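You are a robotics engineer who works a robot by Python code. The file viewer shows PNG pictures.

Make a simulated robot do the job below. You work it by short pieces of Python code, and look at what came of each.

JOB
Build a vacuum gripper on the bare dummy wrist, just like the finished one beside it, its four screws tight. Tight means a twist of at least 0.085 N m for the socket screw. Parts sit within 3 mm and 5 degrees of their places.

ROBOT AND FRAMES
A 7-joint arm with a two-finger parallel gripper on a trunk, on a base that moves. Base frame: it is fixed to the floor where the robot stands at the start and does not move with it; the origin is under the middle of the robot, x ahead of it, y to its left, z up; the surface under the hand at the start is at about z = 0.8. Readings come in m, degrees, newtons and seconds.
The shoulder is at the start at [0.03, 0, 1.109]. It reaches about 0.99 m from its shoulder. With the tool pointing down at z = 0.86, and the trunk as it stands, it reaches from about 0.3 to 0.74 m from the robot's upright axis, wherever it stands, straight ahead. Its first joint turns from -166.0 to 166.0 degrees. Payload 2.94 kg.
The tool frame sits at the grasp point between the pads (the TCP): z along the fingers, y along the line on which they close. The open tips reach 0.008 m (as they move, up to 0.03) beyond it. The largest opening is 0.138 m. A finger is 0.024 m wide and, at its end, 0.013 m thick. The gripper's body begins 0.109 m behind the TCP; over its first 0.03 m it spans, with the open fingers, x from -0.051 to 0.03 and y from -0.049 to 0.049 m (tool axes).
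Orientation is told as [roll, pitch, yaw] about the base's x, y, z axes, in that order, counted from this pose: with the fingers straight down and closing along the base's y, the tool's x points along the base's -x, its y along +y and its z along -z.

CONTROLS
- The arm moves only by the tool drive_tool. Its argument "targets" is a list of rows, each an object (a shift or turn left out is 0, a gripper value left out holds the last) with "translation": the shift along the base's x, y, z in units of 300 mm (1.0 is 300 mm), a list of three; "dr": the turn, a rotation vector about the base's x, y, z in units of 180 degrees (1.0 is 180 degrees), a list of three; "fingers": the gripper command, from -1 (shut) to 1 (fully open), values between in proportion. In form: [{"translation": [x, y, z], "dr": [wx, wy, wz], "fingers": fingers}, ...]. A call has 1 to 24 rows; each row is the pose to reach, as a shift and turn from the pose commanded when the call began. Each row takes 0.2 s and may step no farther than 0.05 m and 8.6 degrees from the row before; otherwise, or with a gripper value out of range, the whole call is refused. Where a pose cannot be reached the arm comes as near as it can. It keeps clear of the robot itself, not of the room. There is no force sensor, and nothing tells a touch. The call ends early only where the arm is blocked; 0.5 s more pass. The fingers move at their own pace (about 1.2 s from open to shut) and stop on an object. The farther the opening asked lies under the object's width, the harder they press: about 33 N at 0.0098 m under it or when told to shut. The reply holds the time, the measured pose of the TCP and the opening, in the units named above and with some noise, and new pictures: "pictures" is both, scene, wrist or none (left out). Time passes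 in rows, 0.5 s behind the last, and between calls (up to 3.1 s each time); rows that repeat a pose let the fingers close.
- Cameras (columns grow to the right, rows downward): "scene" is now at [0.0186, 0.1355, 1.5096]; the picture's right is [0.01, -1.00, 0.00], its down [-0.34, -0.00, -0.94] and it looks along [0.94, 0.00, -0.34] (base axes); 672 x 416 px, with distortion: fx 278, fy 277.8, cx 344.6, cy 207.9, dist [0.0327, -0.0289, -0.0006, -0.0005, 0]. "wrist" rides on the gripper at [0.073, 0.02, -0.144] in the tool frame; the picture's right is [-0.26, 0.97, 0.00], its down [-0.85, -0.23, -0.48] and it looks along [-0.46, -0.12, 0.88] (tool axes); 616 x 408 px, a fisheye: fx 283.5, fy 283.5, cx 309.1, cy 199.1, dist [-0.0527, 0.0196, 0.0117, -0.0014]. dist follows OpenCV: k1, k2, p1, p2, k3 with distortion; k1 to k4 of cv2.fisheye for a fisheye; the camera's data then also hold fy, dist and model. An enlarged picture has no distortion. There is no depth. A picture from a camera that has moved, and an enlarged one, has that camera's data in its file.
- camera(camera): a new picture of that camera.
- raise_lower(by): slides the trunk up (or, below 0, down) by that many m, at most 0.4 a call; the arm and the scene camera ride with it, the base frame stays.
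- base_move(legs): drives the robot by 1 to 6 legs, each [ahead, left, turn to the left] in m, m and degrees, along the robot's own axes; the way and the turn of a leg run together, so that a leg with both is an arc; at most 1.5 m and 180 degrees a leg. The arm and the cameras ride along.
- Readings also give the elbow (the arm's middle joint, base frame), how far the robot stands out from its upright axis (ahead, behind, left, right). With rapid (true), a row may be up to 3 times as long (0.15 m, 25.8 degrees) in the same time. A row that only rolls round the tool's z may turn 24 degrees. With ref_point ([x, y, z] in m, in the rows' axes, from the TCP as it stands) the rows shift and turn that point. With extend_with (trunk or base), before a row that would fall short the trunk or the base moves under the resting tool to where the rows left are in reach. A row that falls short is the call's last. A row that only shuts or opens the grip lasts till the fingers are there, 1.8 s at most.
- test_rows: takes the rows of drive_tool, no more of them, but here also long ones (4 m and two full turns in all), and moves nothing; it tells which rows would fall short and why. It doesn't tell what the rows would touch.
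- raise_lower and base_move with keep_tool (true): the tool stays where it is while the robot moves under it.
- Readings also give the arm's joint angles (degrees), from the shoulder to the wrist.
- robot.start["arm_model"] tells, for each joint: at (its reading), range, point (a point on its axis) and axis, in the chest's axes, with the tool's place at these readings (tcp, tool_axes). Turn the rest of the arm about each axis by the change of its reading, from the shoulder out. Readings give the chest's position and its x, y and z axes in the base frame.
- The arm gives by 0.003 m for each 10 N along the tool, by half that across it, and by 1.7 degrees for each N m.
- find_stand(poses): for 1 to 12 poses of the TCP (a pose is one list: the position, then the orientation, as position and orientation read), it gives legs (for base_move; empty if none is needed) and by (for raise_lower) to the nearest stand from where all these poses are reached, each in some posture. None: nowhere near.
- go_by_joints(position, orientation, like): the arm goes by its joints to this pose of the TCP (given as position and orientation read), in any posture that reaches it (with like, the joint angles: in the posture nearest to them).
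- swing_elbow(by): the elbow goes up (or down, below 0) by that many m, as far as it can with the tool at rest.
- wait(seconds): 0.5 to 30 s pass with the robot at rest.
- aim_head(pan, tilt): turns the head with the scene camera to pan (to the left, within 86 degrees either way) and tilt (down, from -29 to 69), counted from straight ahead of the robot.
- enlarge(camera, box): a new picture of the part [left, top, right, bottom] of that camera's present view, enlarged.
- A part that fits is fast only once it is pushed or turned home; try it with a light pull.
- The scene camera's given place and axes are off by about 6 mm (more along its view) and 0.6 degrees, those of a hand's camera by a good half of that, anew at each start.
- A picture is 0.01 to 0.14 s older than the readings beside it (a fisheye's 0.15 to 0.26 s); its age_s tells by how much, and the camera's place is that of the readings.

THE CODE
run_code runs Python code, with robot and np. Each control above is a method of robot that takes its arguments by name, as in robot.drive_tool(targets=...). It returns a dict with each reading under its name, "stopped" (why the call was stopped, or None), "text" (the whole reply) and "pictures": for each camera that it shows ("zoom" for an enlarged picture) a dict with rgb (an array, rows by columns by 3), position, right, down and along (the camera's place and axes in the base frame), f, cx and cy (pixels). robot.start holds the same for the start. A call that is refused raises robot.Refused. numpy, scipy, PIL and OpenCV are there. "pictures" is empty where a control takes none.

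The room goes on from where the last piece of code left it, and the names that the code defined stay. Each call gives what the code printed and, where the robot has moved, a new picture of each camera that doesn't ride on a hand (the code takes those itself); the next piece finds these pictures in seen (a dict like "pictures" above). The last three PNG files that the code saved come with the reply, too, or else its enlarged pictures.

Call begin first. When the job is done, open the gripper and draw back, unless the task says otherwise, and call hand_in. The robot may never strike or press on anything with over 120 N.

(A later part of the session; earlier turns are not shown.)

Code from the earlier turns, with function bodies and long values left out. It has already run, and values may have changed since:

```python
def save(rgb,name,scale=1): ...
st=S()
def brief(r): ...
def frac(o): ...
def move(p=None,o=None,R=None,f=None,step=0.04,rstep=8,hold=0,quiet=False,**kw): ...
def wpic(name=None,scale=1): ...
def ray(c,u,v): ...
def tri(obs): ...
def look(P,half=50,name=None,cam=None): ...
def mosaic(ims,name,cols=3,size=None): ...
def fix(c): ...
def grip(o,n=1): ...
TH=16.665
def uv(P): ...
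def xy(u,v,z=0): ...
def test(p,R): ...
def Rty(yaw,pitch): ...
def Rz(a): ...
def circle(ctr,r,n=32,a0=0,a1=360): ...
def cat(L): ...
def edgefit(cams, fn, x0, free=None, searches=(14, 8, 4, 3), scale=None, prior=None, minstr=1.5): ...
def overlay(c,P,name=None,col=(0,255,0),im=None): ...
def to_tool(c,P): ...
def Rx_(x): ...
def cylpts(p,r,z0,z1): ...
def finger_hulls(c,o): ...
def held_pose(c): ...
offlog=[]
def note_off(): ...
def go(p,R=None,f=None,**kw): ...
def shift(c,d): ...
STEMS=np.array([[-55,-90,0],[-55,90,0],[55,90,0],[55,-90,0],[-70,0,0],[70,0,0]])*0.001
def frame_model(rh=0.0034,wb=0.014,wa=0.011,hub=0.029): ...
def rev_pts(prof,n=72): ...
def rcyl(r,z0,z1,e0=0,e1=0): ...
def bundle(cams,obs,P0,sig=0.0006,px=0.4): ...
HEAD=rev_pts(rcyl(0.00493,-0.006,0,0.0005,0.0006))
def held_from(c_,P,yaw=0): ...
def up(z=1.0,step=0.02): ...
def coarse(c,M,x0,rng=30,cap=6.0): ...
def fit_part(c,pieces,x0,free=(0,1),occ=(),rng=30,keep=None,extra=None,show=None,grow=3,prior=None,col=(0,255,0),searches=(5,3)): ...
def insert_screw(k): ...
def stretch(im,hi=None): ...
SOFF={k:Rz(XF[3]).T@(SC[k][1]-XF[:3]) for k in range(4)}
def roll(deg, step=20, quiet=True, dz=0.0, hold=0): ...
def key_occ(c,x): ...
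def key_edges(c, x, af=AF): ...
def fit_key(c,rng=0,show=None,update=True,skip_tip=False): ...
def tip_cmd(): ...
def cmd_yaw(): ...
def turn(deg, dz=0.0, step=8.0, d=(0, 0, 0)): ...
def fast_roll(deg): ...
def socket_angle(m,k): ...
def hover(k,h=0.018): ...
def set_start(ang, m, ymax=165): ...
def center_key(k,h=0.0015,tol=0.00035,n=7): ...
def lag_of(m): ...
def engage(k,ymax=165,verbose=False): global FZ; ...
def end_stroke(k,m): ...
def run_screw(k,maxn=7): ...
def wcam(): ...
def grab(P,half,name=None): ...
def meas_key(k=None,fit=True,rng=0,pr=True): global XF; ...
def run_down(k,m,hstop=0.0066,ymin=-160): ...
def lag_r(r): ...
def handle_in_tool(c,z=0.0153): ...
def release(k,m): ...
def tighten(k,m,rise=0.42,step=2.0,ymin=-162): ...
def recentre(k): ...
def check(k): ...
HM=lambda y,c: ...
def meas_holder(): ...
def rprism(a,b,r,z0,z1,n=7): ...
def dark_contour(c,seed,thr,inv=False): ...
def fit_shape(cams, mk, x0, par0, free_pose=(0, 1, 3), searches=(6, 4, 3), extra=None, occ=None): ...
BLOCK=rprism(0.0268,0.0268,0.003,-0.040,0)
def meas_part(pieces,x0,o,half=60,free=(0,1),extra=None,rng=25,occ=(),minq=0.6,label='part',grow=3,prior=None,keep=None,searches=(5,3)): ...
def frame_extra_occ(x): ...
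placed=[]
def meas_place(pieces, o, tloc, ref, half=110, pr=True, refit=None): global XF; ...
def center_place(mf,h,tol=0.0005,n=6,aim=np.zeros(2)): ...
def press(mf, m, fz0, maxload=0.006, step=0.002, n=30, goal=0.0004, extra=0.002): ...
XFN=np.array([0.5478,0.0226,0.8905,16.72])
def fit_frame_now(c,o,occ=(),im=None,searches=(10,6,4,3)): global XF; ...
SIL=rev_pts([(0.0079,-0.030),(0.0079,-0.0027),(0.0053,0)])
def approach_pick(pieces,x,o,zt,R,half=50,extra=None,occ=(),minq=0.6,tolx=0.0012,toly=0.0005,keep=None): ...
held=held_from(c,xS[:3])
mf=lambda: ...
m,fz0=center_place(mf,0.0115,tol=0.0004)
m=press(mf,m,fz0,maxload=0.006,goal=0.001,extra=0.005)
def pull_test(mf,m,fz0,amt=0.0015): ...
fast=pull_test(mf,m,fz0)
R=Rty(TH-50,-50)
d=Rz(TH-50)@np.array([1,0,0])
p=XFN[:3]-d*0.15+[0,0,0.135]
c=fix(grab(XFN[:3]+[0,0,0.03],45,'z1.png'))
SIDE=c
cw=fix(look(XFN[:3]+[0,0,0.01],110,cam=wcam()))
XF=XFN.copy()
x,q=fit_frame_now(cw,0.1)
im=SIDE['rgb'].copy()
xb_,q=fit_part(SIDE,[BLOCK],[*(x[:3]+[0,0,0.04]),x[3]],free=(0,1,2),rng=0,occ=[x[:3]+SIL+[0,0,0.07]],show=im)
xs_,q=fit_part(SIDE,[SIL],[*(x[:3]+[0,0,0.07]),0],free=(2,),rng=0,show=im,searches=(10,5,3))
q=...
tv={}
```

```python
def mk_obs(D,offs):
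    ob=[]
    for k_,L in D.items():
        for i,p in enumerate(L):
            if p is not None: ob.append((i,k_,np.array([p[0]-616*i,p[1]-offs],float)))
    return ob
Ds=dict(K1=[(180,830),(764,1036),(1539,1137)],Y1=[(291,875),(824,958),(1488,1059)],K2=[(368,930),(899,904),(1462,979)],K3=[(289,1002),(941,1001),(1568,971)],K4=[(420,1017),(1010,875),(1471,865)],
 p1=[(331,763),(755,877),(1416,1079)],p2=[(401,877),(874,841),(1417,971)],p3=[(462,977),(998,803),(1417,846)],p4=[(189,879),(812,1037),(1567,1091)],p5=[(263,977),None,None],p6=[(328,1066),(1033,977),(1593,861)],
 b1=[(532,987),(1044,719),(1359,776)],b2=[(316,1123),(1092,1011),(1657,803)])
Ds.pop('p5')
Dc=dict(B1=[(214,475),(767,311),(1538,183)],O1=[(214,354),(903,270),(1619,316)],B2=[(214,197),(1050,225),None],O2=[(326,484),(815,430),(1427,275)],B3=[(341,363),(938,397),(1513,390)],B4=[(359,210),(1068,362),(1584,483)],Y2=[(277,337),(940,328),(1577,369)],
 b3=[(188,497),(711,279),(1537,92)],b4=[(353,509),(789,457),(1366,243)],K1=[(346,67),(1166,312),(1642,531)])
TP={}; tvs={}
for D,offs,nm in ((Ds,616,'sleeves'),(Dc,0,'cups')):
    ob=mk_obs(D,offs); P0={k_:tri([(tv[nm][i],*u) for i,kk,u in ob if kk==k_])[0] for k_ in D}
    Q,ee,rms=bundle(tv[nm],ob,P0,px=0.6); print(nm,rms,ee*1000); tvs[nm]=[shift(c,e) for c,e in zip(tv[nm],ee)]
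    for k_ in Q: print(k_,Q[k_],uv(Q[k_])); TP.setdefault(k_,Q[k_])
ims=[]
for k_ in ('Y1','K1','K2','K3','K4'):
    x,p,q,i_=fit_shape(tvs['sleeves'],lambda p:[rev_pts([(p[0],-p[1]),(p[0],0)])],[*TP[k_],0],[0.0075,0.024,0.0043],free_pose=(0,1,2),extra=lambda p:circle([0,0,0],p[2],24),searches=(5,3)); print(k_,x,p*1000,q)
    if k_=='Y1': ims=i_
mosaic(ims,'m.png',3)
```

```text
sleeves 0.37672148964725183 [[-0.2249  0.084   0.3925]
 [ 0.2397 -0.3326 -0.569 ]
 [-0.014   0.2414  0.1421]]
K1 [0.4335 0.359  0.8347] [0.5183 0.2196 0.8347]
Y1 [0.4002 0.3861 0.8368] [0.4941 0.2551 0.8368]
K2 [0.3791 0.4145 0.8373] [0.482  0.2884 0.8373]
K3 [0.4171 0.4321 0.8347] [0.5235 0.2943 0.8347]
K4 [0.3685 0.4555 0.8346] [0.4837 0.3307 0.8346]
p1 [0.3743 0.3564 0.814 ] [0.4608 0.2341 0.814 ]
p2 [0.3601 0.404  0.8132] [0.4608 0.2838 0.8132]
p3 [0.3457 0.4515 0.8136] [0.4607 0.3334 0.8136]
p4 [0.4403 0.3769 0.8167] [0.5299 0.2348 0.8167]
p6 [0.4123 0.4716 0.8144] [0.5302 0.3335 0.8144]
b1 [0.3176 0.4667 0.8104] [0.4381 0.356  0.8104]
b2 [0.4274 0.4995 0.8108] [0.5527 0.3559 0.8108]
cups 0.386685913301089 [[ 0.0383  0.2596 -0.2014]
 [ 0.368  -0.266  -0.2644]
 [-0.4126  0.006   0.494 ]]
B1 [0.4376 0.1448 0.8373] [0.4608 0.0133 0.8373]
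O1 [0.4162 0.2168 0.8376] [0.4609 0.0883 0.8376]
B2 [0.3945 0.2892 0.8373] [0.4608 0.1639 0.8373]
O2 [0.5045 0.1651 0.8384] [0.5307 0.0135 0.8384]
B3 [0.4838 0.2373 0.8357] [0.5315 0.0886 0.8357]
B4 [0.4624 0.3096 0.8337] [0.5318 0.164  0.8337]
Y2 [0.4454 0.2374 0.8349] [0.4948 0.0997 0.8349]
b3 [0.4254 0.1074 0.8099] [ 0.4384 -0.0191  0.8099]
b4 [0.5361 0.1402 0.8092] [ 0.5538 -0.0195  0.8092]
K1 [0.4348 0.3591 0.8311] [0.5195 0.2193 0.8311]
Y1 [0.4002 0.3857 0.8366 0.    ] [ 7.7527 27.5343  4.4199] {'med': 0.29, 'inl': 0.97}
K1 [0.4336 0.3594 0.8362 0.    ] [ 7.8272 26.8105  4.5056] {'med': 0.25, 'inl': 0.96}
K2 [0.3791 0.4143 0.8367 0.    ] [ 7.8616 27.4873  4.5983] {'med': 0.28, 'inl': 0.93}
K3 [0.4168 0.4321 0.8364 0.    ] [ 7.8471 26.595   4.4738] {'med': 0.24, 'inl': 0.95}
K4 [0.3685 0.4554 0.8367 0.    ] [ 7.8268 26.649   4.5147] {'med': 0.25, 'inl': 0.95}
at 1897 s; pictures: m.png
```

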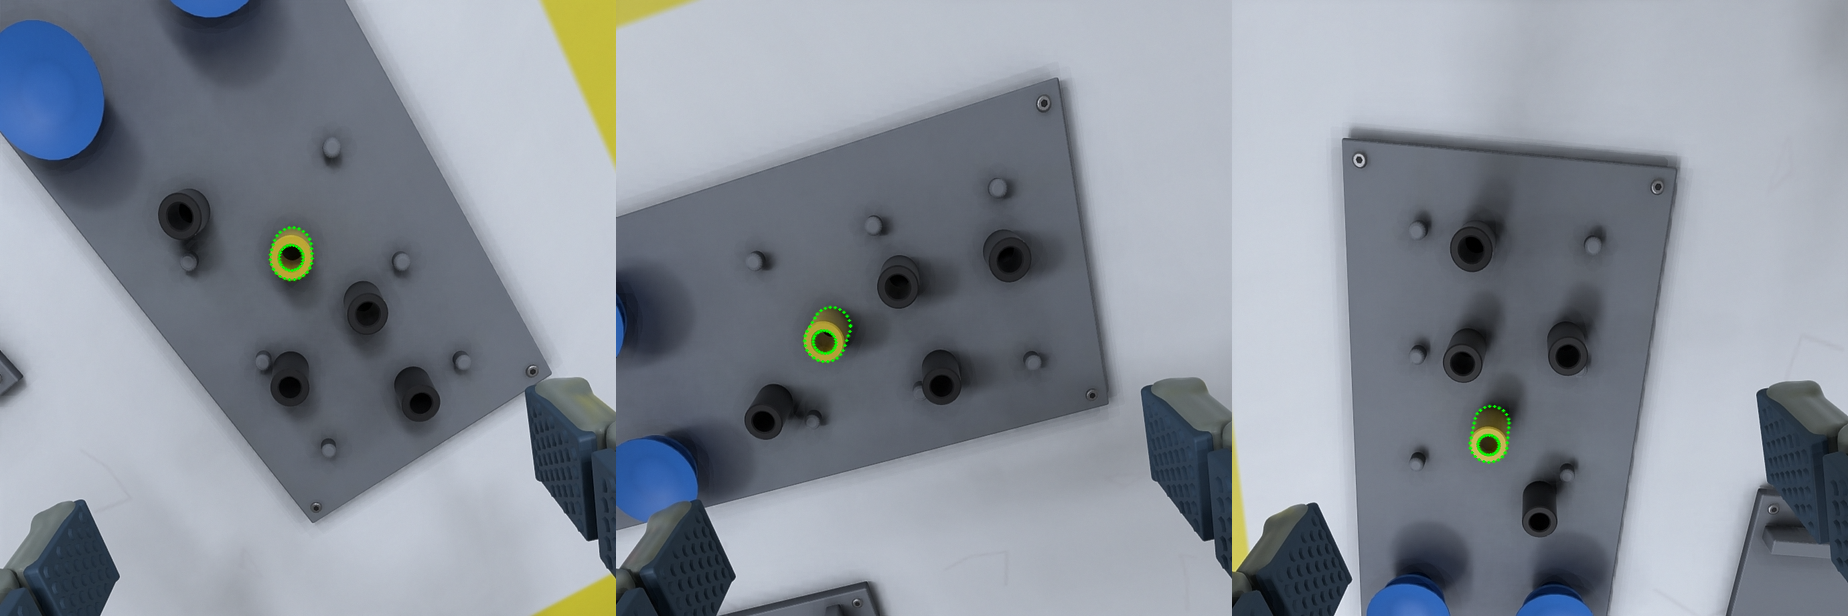

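```python
ZSL=0.8364
SLV=rev_pts([(0.00787,-0.028),(0.00787,0)]); SLX=circle([0,0,0],0.0045,28)
RADS=dict(K1=.008,K2=.008,K3=.008,K4=.008,Y1=.008,Y2=.008,B1=.0225,B2=.0225,B3=.0225,B4=.0225,O1=.0155,O2=.0155)
ontray=set(RADS)
def clearance(name,yaw,o):
    P=TP[name][:2]; best=1
    for k_ in ontray-{name}:
        d=Rz(yaw)[:2,:2].T@(TP[k_][:2]-P)
        for s_ in (1,-1):
            dx=max(abs(d[0])-0.0135,0); y0,y1=sorted([s_*o/2,s_*(o/2+0.016)]); dy=max(y0-d[1],d[1]-y1,0)
            best=min(best,np.hypot(dx,dy)-RADS[k_])
    return best
def best_yaw(name,o,pref):
    ys=pref+np.arange(-90,91,5); ys=ys[(ys>-100)&(ys<125)]; sc=[min(clearance(name,y,o),0.014)-abs(y-pref)*2e-5 for y in ys]; y=ys[int(np.argmax(sc))]
    print(name,'yaw',y,'clearance %.1f'%(clearance(name,y,o)*1000)); return y
def tray_occ(name): return [cylpts(TP[k_],RADS[k_],0.809,0.839) for k_ in ontray-{name} if False]
def pick_sleeve(name,pref):
    global held
    o=0.027; yaw=best_yaw(name,o,pref); x=np.array([*TP[name][:2],ZSL,0])
    up(1.03); go([x[0],x[1],1.03],Rty(yaw,0),f=frac(o),step=0.035)
    go(x[:3]+[0,0,0.05]-st.off,step=0.02)
    c,x,im=approach_pick([SLV],x,o,0.016,Rty(yaw,0),extra=SLX,toly=0.0006)
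    grip(0.020); grip(0.008)
    if not 0.0145<st.last['opening']<0.017: raise RuntimeError('bad grip')
    c,x,im2=meas_part([SLV],x,0.0157,half=50,rng=8,grow=1,extra=SLX)
    held=held_from(c,x[:3]); ontray.discard(name)
    move(st.p+[0,0,0.02],step=0.005,quiet=True)
    c,x2,im3=meas_part([SLV],x+[0,0,0.02,0],0.0157,half=50,rng=6,grow=1,extra=SLX)
    held['p']=to_tool(c,x2[:3])
    up(1.04)
    return im,im2,im3
FRM=cat([frame_model()]+[circle(s_,0.011,10,a0-70,a0+70) for s_,a0 in zip(STEMS,(180,180,0,0,180,0))])
SYAW={0:TH-90,1:TH+90,2:TH+90,3:TH-90,4:TH+90,5:TH}
ims=pick_sleeve('K4',TH+60); mosaic(ims,'m.png',3)
```

```text
K4 yaw 76.66499999999999 clearance 15.2
t 1902.8 pos [0.3691, 0.4548, 1.0339] ori [-0.2, 0.0, 76.7] open 0.0274 J [-52.0, 33.3, -22.8, 68.7, 12.4, 80.2, -29.4] stopped None
t 1905.2 pos [0.3688, 0.455, 0.8858] ori [-0.1, 0.1, 76.7] open 0.0274 J [-51.8, 40.3, -21.0, 82.2, 15.4, 60.5, -32.2] stopped None
part [0.3665 0.4564 0.8364 0.    ] {'med': 0.58, 'inl': 0.71, 'n': 133} in tool [-0.4   2.18 49.94]
part [0.3677 0.4549 0.8364 0.    ] {'med': 0.82, 'inl': 0.51, 'n': 156} in tool [ 1.15 -1.51 16.  ]
Traceback (most recent call last):
  File "code110", line 35, in <module>
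    ims=pick_sleeve('K4',TH+60); mosaic(ims,'m.png',3)
  File "code110", line 23, in pick_sleeve
    c,x,im=approach_pick([SLV],x,o,0.016,Rty(yaw,0),extra=SLX,toly=0.0006)
           ~~~~~~~~~~~~~^^^^^^^^^^^^^^^^^^^^^^^^^^^^^^^^^^^^^^^^^^^^^^^^^^
  File "code102", line 12, in approach_pick
    c,x,im=meas_part(pieces,x,o,half=half,extra=extra,rng=14,occ=occ,minq=minq,keep=keep); t=to_tool(c,x[:3])
           ~~~~~~~~~^^^^^^^^^^^^^^^^^^^^^^^^^^^^^^^^^^^^^^^^^^^^^^^^^^^^^^^^^^^^^^^^^^^^^
  File "code97", line 7, in meas_part
    if q['inl']<minq: save(im,'bad.png'); raise RuntimeError('poor fit')
                                          ^^^^^^^^^^^^^^^^^^^^^^^^^^^^^^
RuntimeError: poor fit
at 1908 s; pictures: scene, bad.png
```

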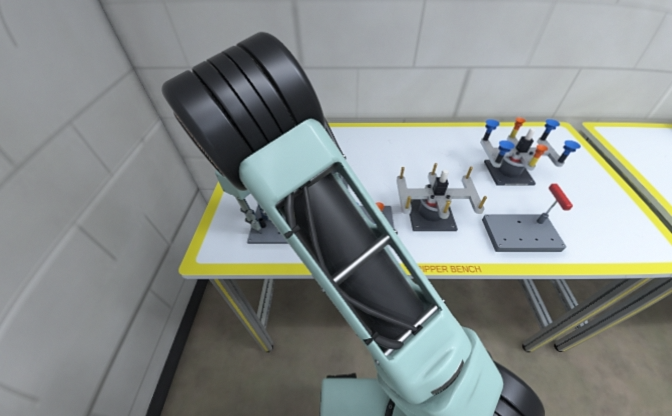

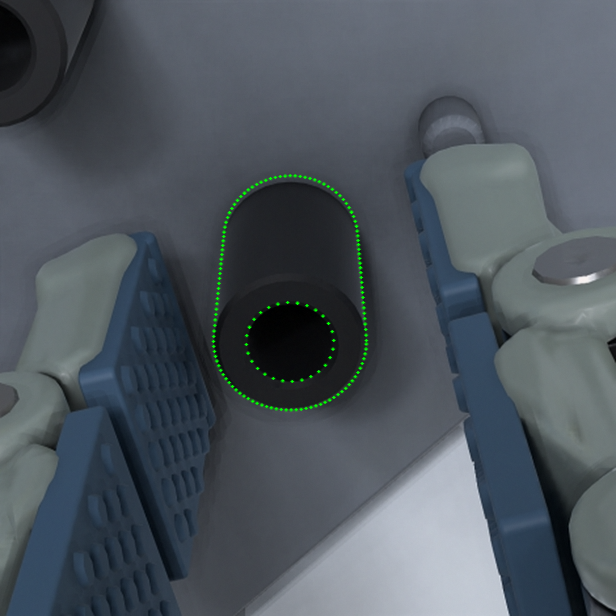

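```python
c=fix(grab(np.array([0.3677,0.4549,0.828]),40)); x0=np.array([0.3677,0.4549,ZSL,0])
for ch in (0.0,0.0005,0.0008,0.0012):
    mk=lambda p:[rev_pts([(p[0]-ch,-p[1]),(p[0],-p[1]+ch),(p[0],-ch),(p[0]-ch,0)])]
    x,p,q,i_=fit_shape([c],mk,x0,[0.0079,0.0265,0.0045],free_pose=(0,1),extra=lambda p:circle([0,0,0],p[2],30),occ=lambda c:finger_hulls(c,0.027),searches=(8,5,3)); print(ch,x,p*1000,q)
save(stretch(c['rgb'],110),'z1.png')
```

```text
0.0 [0.3676 0.4548 0.8364 0.    ] [ 7.8122 26.3765  4.375 ] {'med': 0.22, 'inl': 0.8}
0.0005 [0.3676 0.4548 0.8364 0.    ] [ 7.8169 26.8332  4.3759] {'med': 0.3, 'inl': 0.78}
0.0008 [0.3676 0.4548 0.8364 0.    ] [ 7.8579 27.1435  4.3749] {'med': 0.3, 'inl': 0.8}
0.0012 [0.3677 0.4549 0.8364 0.    ] [ 7.8907 27.9091  4.3339] {'med': 0.39, 'inl': 0.71}
at 1908 s; pictures: scene, z1.png
```

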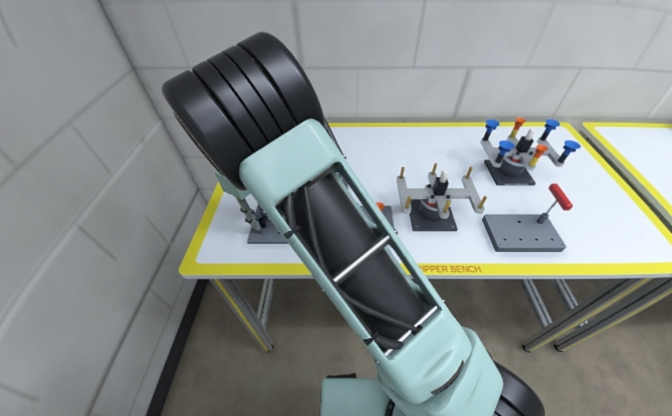

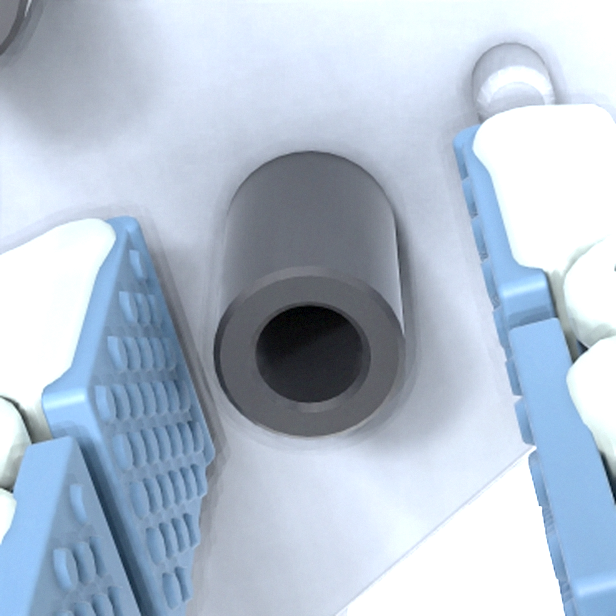

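```python
ch=0.0006; SLV=rev_pts([(0.00783-ch,-0.027),(0.00783,-0.027+ch),(0.00783,-ch),(0.00783-ch,0)]); SLX=circle([0,0,0],0.00437,28)
def finish_pick(name,pieces,extra,x,w,zt):
    global held
    grip(w+0.004); grip(w-0.008)
    if not w-0.0036<st.last['opening']<w+0.001: raise RuntimeError('bad grip')
    c,x,im2=meas_part(pieces,x,st.last['opening']-0.0003,half=50,rng=8,grow=1,extra=extra,minq=0.45)
    held=held_from(c,x[:3]); ontray.discard(name)
    move(st.p+[0,0,0.02],step=0.004,quiet=True)
    c,x2,im3=meas_part(pieces,x+[0,0,0.02,0],st.last['opening']-0.0003,half=50,rng=6,grow=1,extra=extra,minq=0.45)
    held['p']=to_tool(c,x2[:3])
    up(1.04)
    return im2,im3
def pick_sleeve(name,pref):
    o=0.027; yaw=best_yaw(name,o,pref); x=np.array([*TP[name][:2],ZSL,0])
    up(1.03); go([x[0],x[1],1.03],Rty(yaw,0),f=frac(o),step=0.035)
    go(x[:3]+[0,0,0.05]-st.off,step=0.02)
    c,x,im=approach_pick([SLV],x,o,0.016,Rty(yaw,0),extra=SLX,toly=0.0006,minq=0.5)
    return (im,)+finish_pick(name,[SLV],SLX,x,0.016,0.016)
c,x,im=approach_pick([SLV],x0,0.027,0.016,Rty(76.7,0),extra=SLX,toly=0.0006,minq=0.5)
ims=(im,)+finish_pick('K4',[SLV],SLX,x,0.016,0.016); mosaic(ims,'m.png',3)
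```

```text
part [0.3676 0.4548 0.8364 0.    ] {'med': 0.25, 'inl': 0.77, 'n': 153} in tool [ 1.2  -1.44 16.  ]
part [0.3675 0.4553 0.8364 0.    ] {'med': 0.52, 'inl': 0.76, 'n': 153} in tool [-0.49  0.25 16.  ]
opening 0.0206
opening 0.0158
part [0.3677 0.4552 0.8364 0.    ] {'med': 0.25, 'inl': 0.99, 'n': 78} in tool [-0.44  0.03 16.  ]
part [0.3677 0.4552 0.8564 0.    ] {'med': 0.27, 'inl': 0.91, 'n': 79} in tool [-0.45  0.05 16.  ]
at 1917 s; pictures: scene, m.png
```

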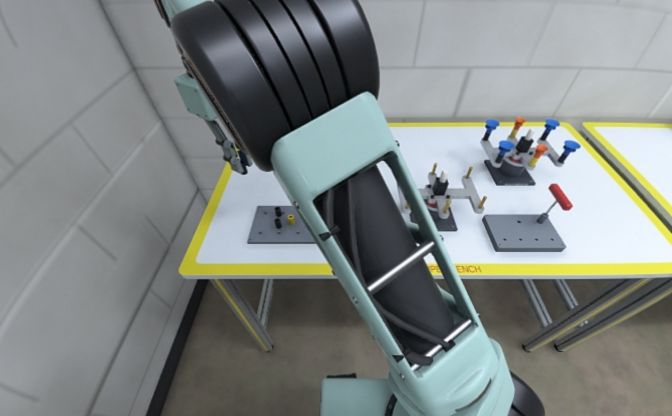

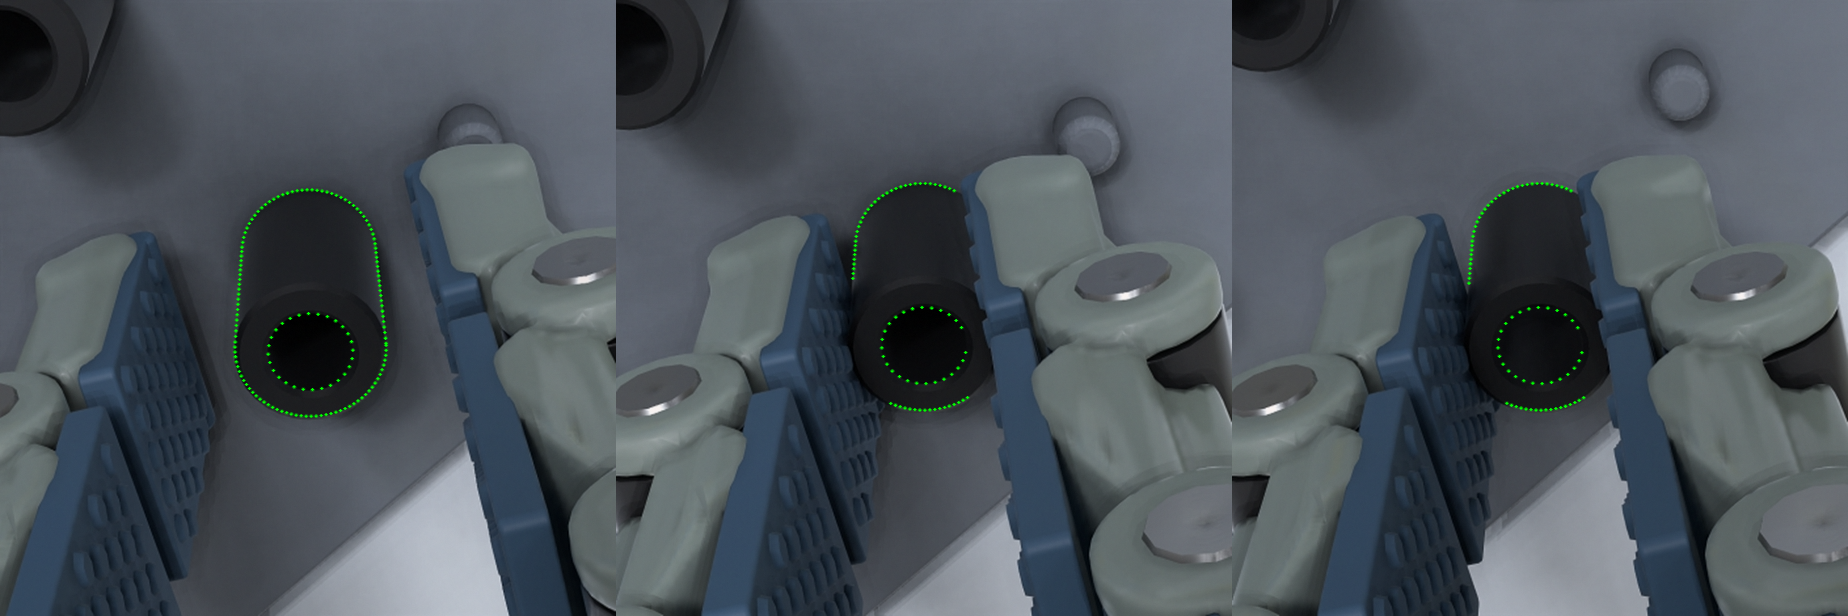

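```python
HSTEM=0.038
def over_stem(i,pieces,ref,o,hz=0.016):
    global XF
    XF=XFN.copy(); R=Rty(SYAW[i],0); P=XF[:3]+Rz(XF[3])@STEMS[i]; L=held['p'][2]-ref[2]
    oo=-R@np.array([held['p'][0],held['p'][1],0])
    go([P[0]+oo[0],P[1]+oo[1],max(1.04,st.p[2])],R,step=0.035)
    go(P+oo+[0,0,HSTEM+L+hz]-st.off,step=0.015)
    return lambda: meas_place(pieces,o,STEMS[i],ref,half=135)
i=2; mf=over_stem(i,[SLV],[0,0,-0.027],0.016,0.03)
m=mf(); c=fix(look(m['tgt']+[0,0,0.04],35,cam=wcam())); im=c['rgb'].copy(); xh=held_pose(c)
STEM=rev_pts(rcyl(0.00395,0,HSTEM,0,0.0012))
x,q=fit_part(c,[STEM],[*m['tgt'],0],occ=[xh[:3]+SLV@Rx_(xh).T]+finger_hulls(c,0.016),rng=0,show=im); print('stem vs model',(x[:3]-m['tgt'])*1000,q)
m,fz0=center_place(mf,HSTEM+0.003,tol=0.0005)
mosaic([im,m['im']],'m.png',2)
```

```text
t 1920.2 pos [0.5748, 0.1261, 1.0419] ori [-0.3, 0.6, 106.4] open 0.0158 J [-13.2, 29.6, -23.9, 73.3, 11.2, 79.2, -99.6] stopped None
t 1921.7 pos [0.5759, 0.1238, 1.0024] ori [-0.2, 0.1, 106.5] open 0.0158 J [-14.2, 31.0, -25.2, 78.6, 13.3, 73.2, -101.3] stopped None
fz 0.8912 n109 e [-0.29  0.09 67.35] dyaw 12.99 tilt [ 0.02 -0.15] open 0.0158
stem vs model [-0.0429 -0.0513  0.    ] {'med': 0.25, 'inl': 0.94, 'n': 87}
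fz 0.8912 n108 e [-0.32  0.07 67.32] dyaw 12.99 tilt [ 0.02 -0.15] open 0.0158
fz 0.8903 n102 e [-0.13 -0.04 41.94] dyaw 13.00 tilt [-0.08 -0.21] open 0.0158
at 1925 s; pictures: scene, m.png
```

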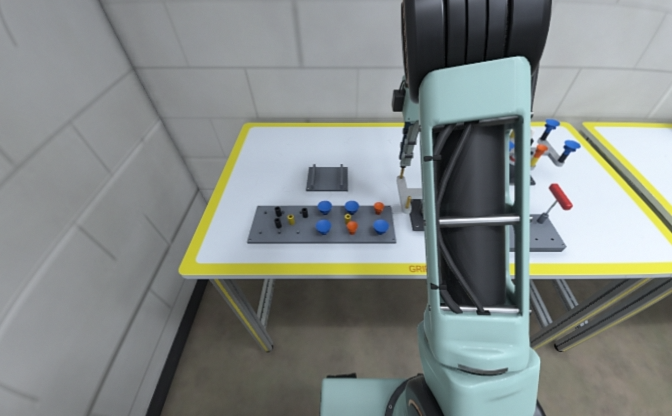

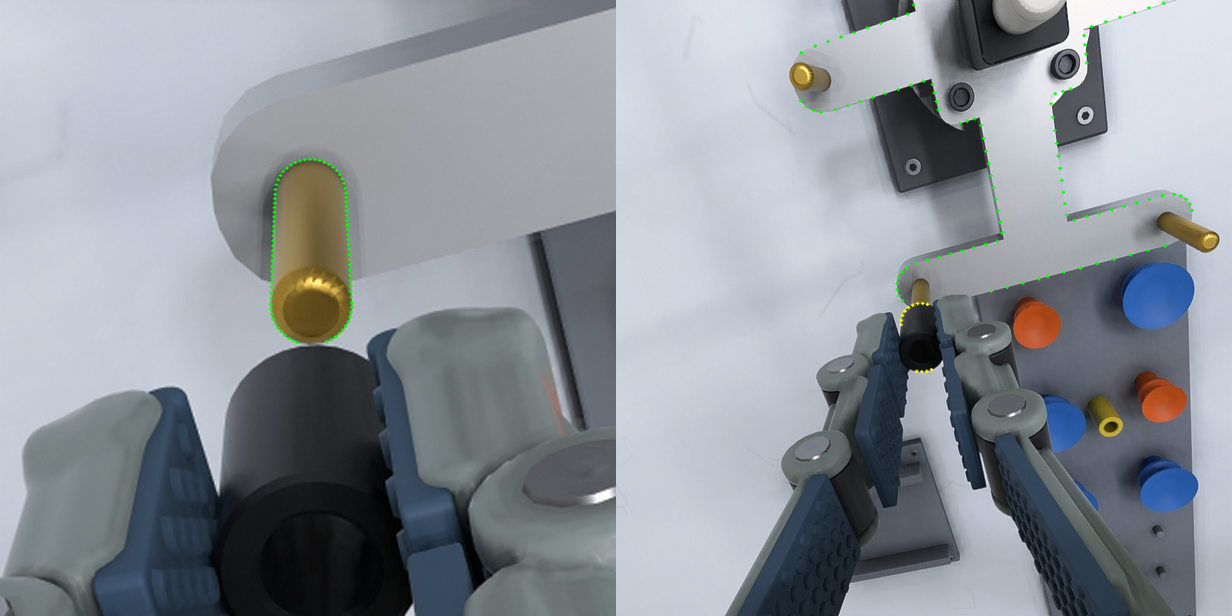

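```python
def slide_on(mf,m,fz0,entry,goal=0.0015,extra=0.003,maxload=0.005):
    # entry: height of the part's foot at which it meets the stem
    for it in range(40):
        e=m['e']; load=fz0-m['fz']
        if load>maxload or (e[2]<goal and load>extra): break
        if load>0.0013: dz=0.0015
        elif e[2]>entry-0.004: dz=0.0025
        else: dz=float(np.clip(e[2]-0.002,0.0015,0.007))
        g=0.4 if load<0.0013 or e[2]>entry-0.002 else 0.0
        move(st.p+[-e[0]*g,-e[1]*g,-dz],step=0.002,quiet=True); m=mf()
    print('slide end: e',np.round(m['e']*1000,2),'load mm %.1f'%((fz0-m['fz'])*1000)); return m
m=slide_on(mf,m,fz0,HSTEM)
if m['e'][2]<0.002: print(pull_test(mf,m,fz0))
save(m['im'],'z1.png')
```

```text
fz 0.8904 n102 e [ 0.09 -1.1  39.32] dyaw 13.00 tilt [ 0.04 -0.21] open 0.0158
fz 0.8904 n99 e [-0.57 -0.91 36.88] dyaw 12.98 tilt [-0.08 -0.28] open 0.0158
fz 0.8897 n99 e [-0.43 -0.51 35.04] dyaw 12.97 tilt [-0.2  -0.27] open 0.0155
fz 0.8902 n99 e [-0.11  0.07 32.06] dyaw 12.99 tilt [-0.14 -0.09] open 0.0155
fz 0.8906 n96 e [-0.08 -0.11 24.68] dyaw 12.98 tilt [-0.09 -0.09] open 0.0155
fz 0.8902 n94 e [ 0.17 -0.24 17.99] dyaw 12.97 tilt [-0.25  0.13] open 0.0155
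fz 0.8910 n91 e [ 0.01 -0.42 10.23] dyaw 12.96 tilt [-0.19 -0.06] open 0.0155
fz 0.8904 n87 e [ 0.03 -0.4   3.87] dyaw 12.98 tilt [-0.1  -0.15] open 0.0155
fz 0.8900 n86 e [ 0.03 -0.4   2.42] dyaw 12.96 tilt [-0.13 -0.12] open 0.0155
fz 0.8885 n85 e [ 0.02 -0.37  2.33] dyaw 12.95 tilt [-0.13 -0.17] open 0.0155
fz 0.8872 n85 e [ 0.04 -0.35  2.21] dyaw 12.93 tilt [-0.24 -0.16] open 0.0155
fz 0.8857 n85 e [ 0.09 -0.3   2.18] dyaw 12.94 tilt [-0.27 -0.11] open 0.0155
slide end: e [ 0.09 -0.3   2.18] load mm 5.1
at 1940 s; pictures: scene, z1.png
```

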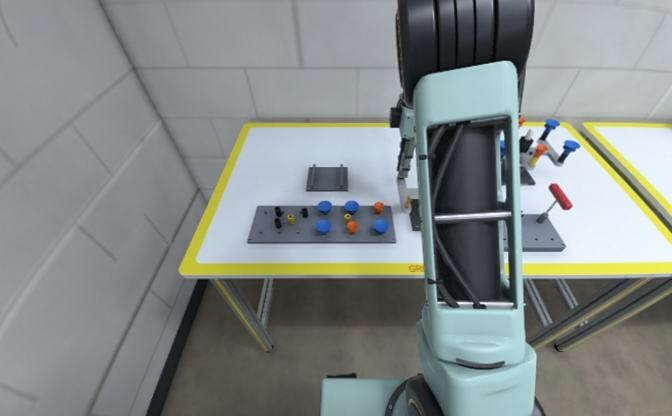

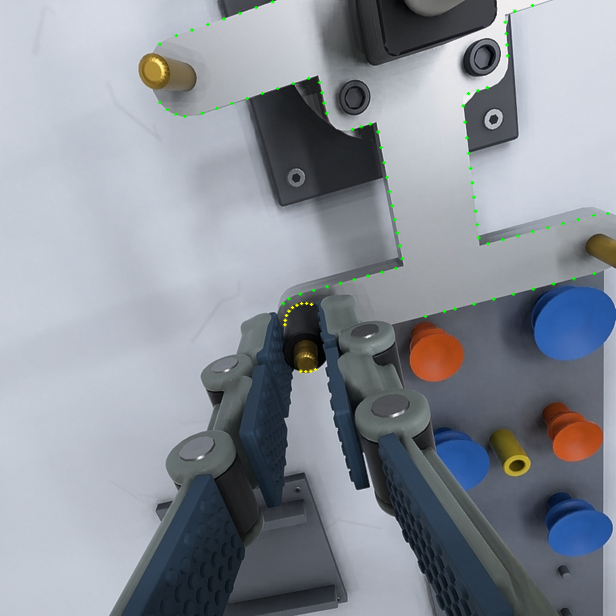

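```python
fast=pull_test(mf,m,fz0); m=mf()
def let_go(o):
    grip(o); move(st.p+[0,0,0.05],step=0.008,quiet=True)
def check_sleeve(i,o=0.028):
    global XF
    XF=XFN.copy(); P=XF[:3]+Rz(XF[3])@STEMS[i]
    c=fix(grab(P+[0,0,0.02],135)); x,q=fit_frame_now(c,o,[P+SLV+[0,0,0.028]]); P=x[:3]+Rz(x[3])@STEMS[i]
    c2=fix(look(P+[0,0,0.02],30,cam=wcam())); im=c2['rgb'].copy()
    xs,q=fit_part(c2,[SLV],[*(P+[0,0,0.028]),0],free=(0,1),rng=0,occ=[P+STEM]*0+finger_hulls(c2,o),show=im,searches=(8,5,3))
    t=c2['Rtrue'].T@(xs[:3]-P-[0,0,0.028]); print('sleeve offset in tool axes if top at 28 mm',np.round(t*1000,2),q); return im
let_go(0.028); im=check_sleeve(2); save(im,'z1.png')
```

```text
fz 0.8907 n86 e [ 0.07 -0.31  2.22] dyaw 12.94 tilt [-0.21  0.1 ] open 0.0155
fz 0.8910 n87 e [-0.06 -0.34  3.48] dyaw 12.91 tilt [-0.22  0.05] open 0.0155
PULL: rose 1.30 mm, pull 0.2 mm
fz 0.8895 n86 e [ 0.03 -0.34  3.11] dyaw 12.90 tilt [-0.23  0.1 ] open 0.0155
opening 0.0283
sleeve offset in tool axes if top at 28 mm [ 0.1  -0.03  0.  ] {'med': 0.59, 'inl': 0.68, 'n': 130}
at 1946 s; pictures: scene, z1.png
```

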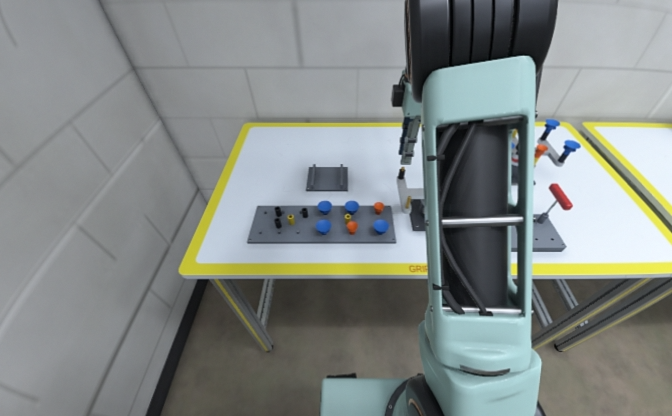

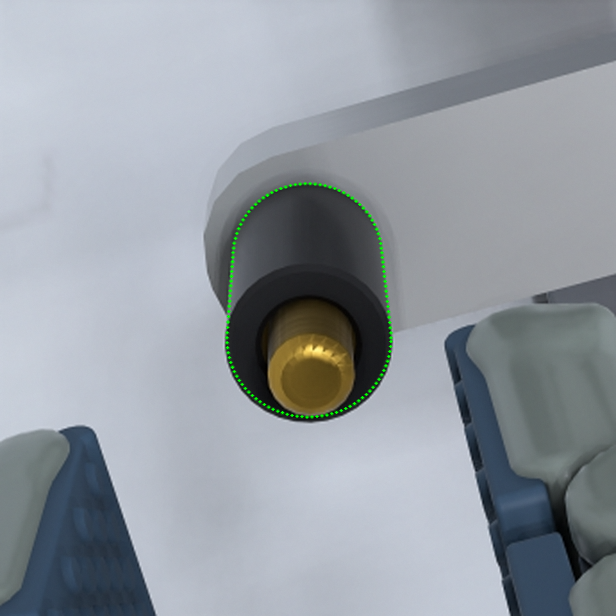

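```python
up(1.05)
def side_view(P,yaw,dist=0.10,h=0.11,pitch=-45,half=30):
    R=Rty(yaw,pitch); p=np.array(P)-Rz(yaw)@[dist,0,0]+[0,0,h]; go(p,R,f=frac(0.10),step=0.035)
    cw=fix(grab(P,130)); return cw
P=XFN[:3]+Rz(XFN[3])@STEMS[2]
go([0.56,0.14,1.07],Rty(TH,0),step=0.035)
cw=side_view(P,TH-75,0.10,0.11)
XF=XFN.copy(); im=cw['rgb'].copy(); x,q=fit_frame_now(cw,0.1,[P+SLV+[0,0,0.028]],im); print(x,q); P=x[:3]+Rz(x[3])@STEMS[2]
c2=fix(look(P+[0,0,0.018],25,cam=wcam())); im2=c2['rgb'].copy()
for zz in (0,0.028): overlay(c2,circle(P+[0,0,zz],0.008,40)[0],im=im2)
overlay(c2,circle(P+[0,0,0.038],0.003,20)[0],im=im2,col=(255,0,0))
mosaic([im,im2],'m.png',2)
```

```text
t 1950.9 pos [0.5607, 0.1401, 1.0727] ori [0.0, 0.3, 16.5] open 0.0283 J [-25.5, 30.9, -41.9, 71.2, 20.1, 85.3, -13.7] stopped None
t 1954.0 pos [0.5219, 0.2107, 1.0055] ori [0.3, -45.0, -58.6] open 0.0994 J [-71.4, 54.2, -73.1, 87.7, 6.6, 66.1, 83.7] stopped None
[ 0.5487  0.0208  0.8907 16.8555] {'med': 0.03, 'inl': 0.98, 'n': 130}
at 1955 s; pictures: scene, m.png
```

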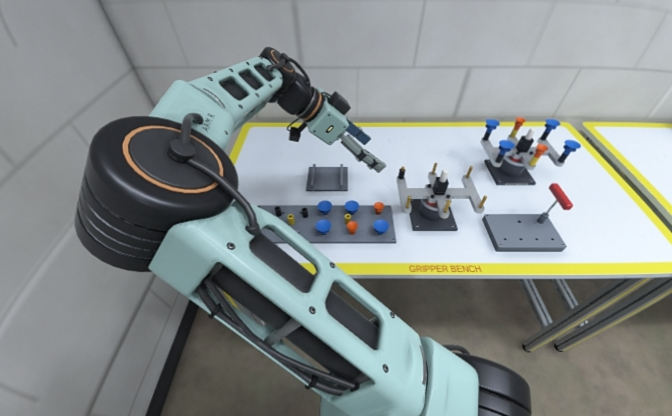

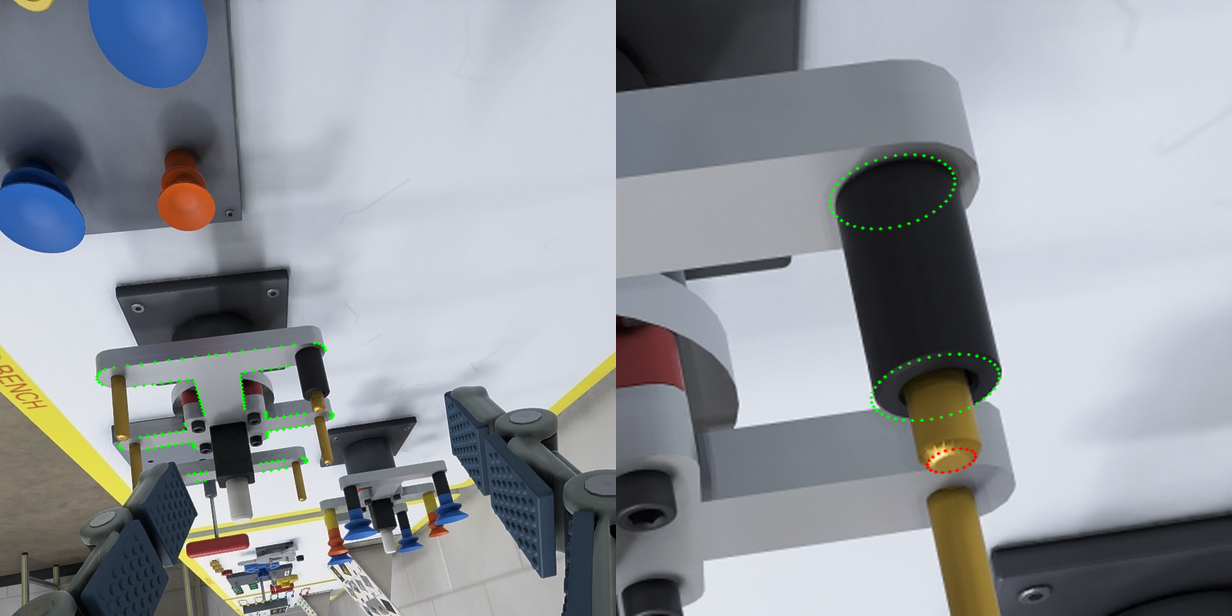

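```python
placed.append(SLV+STEMS[2]+[0,0,0.028])
go(xy(0.53,0.20,0.97),Rty(TH-75,-50),step=0.03)
cwide=fix(grab(TP['O2'],130)); cO=fix(look(TP['O2']-[0,0,0.014],28,cam=wcam())); cBl=fix(look(TP['B1']-[0,0,0.014],32,cam=wcam()))
mosaic([cO,cBl],'m.png',2); save(cwide['rgb'],'z1.png'); print(cO['position'])
```

```text
t 1956.7 pos [0.4499, 0.3421, 0.9746] ori [0.4, -50.1, -58.6] open 0.0994 J [-76.9, 64.5, -68.9, 71.4, 8.2, 82.1, 96.5] stopped None
[0.3846 0.4853 1.0074]
at 1957 s; pictures: scene, m.png, z1.png
```

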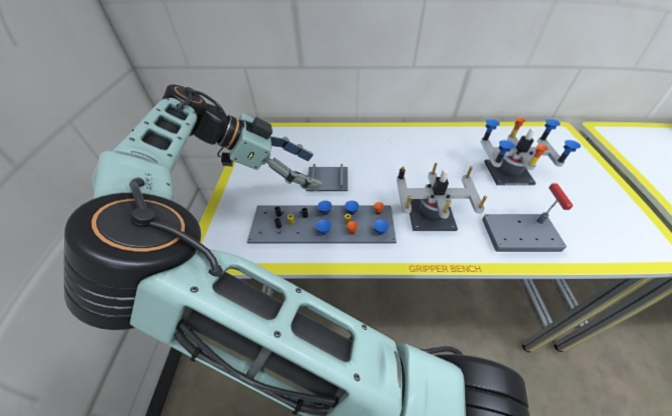

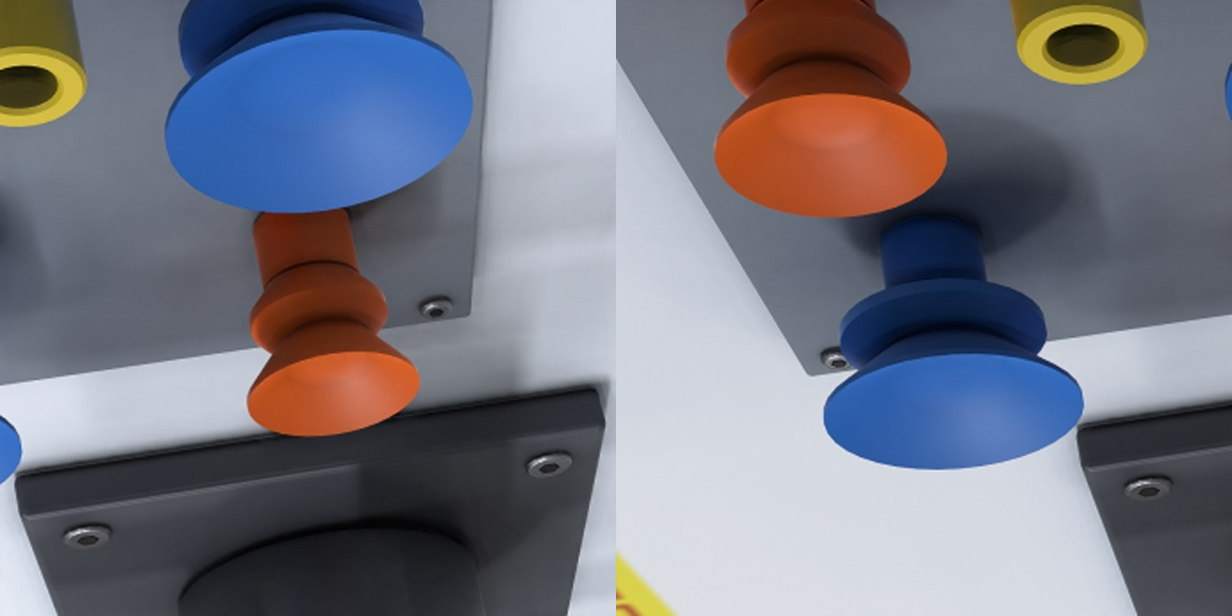

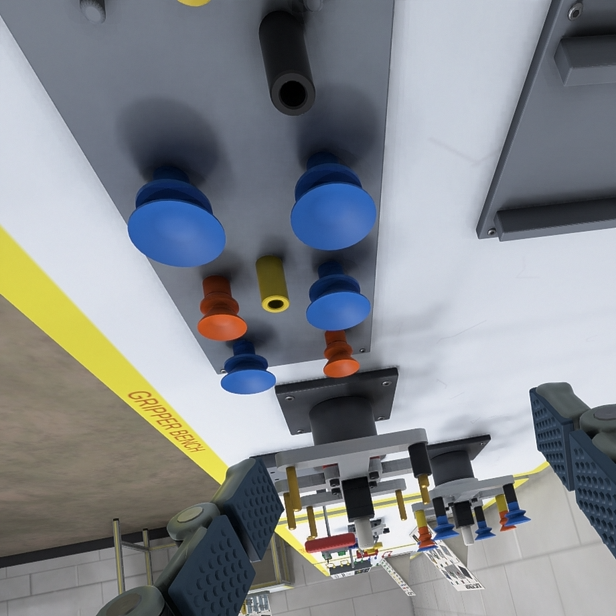

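```python
CUP={}
for k_ in ('B1','B2','B3','B4','O1','O2'):
    r0=0.0205 if k_[0]=='B' else 0.014
    cams=[c for j,c in enumerate(tvs['cups']) if not (j==2 and k_=='B2') and not (j==1 and k_=='B4')]
    y,q=edgefit(cams,lambda y,c:circle(y[:3],y[3],60),[*TP[k_][:2],0.839,r0],scale=[.001]*4,searches=(8,5,3)); print(k_,y,uv(y[:3]),q); CUP[k_]=y
for k_,c,pts_ in (('O2',cO,dict(neckL=(254,222),neckR=(351,222),belL=(250,325),belR=(387,307))),('B1',cBl,dict(neckL=(880-616,240),neckR=(981-616,236),belL=(840-616,328),belR=(1047-616,322)))):
    y0=CUP[k_].copy(); x=coarse(c,circle([0,0,0],y0[3],60),[*y0[:3],0],30)
    y,q=edgefit(c,lambda y,c:circle(y[:3],y[3],60),[*x[:3],y0[3]],free=(0,1,3),scale=[.001]*4,searches=(6,3)); print(k_,y,q)
    v=c['position']-y[:3]; v[2]=0; v/=np.linalg.norm(v)
    for n_,p in pts_.items():
        o,d=ray(c,*p); t=((y[:3]-o)@v)/(d@v); Q_=o+t*d-y[:3]; print('   ',n_,'r %.1f z %.1f'%(np.linalg.norm(Q_[:2])*1000,Q_[2]*1000))
go(xy(0.50,0.15,1.05),Rty(TH,0),step=0.03)
for i in range(3): r=robot.swing_elbow(by=0.1)
brief(r); offlog.clear(); note_off()
```

```text
B1 [0.4379 0.1452 0.839  0.0199] [0.4611 0.0136 0.839 ] {'med': 0.06, 'inl': 0.97}
B2 [0.3951 0.2885 0.8382 0.0199] [0.4612 0.1631 0.8382] {'med': 0.22, 'inl': 1.0}
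B3 [0.4833 0.2368 0.8386 0.0199] [0.5309 0.0883 0.8386] {'med': 0.23, 'inl': 0.96}
B4 [0.4619 0.3085 0.8385 0.0199] [0.531  0.1631 0.8385] {'med': 0.09, 'inl': 0.88}
O1 [0.4165 0.2169 0.8386 0.0139] [0.4612 0.0883 0.8386] {'med': 0.23, 'inl': 1.0}
O2 [0.5047 0.1653 0.8389 0.0139] [0.5309 0.0136 0.8389] {'med': 0.01, 'inl': 0.98}
O2 [0.5039 0.1686 0.8389 0.0139] {'med': 0.24, 'inl': 0.97}
    neckL r 7.2 z -32.4
    neckR r 8.2 z -29.4
    belL r 11.0 z -14.6
    belR r 11.1 z -13.4
B1 [0.4374 0.149  0.839  0.0197] {'med': 0.1, 'inl': 0.92}
    neckL r 7.5 z -31.2
    neckR r 8.1 z -30.7
    belL r 15.4 z -16.4
    belR r 16.2 z -14.6
t 1960.5 pos [0.4358, 0.2856, 1.0541] ori [0.3, 0.1, 16.6] open 0.0994 J [-54.1, 23.7, -46.4, 85.9, 17.7, 77.8, 6.4] stopped None
t 1962.7 pos [0.4356, 0.2858, 1.0539] ori [0.2, 0.1, 16.6] open 0.0994 J [-31.6, 18.9, -14.9, 85.9, 5.1, 75.9, 16.3] stopped None
   ['out of reach, approached as far as the arm can: row 1']
at 1963 s; pictures: scene
```

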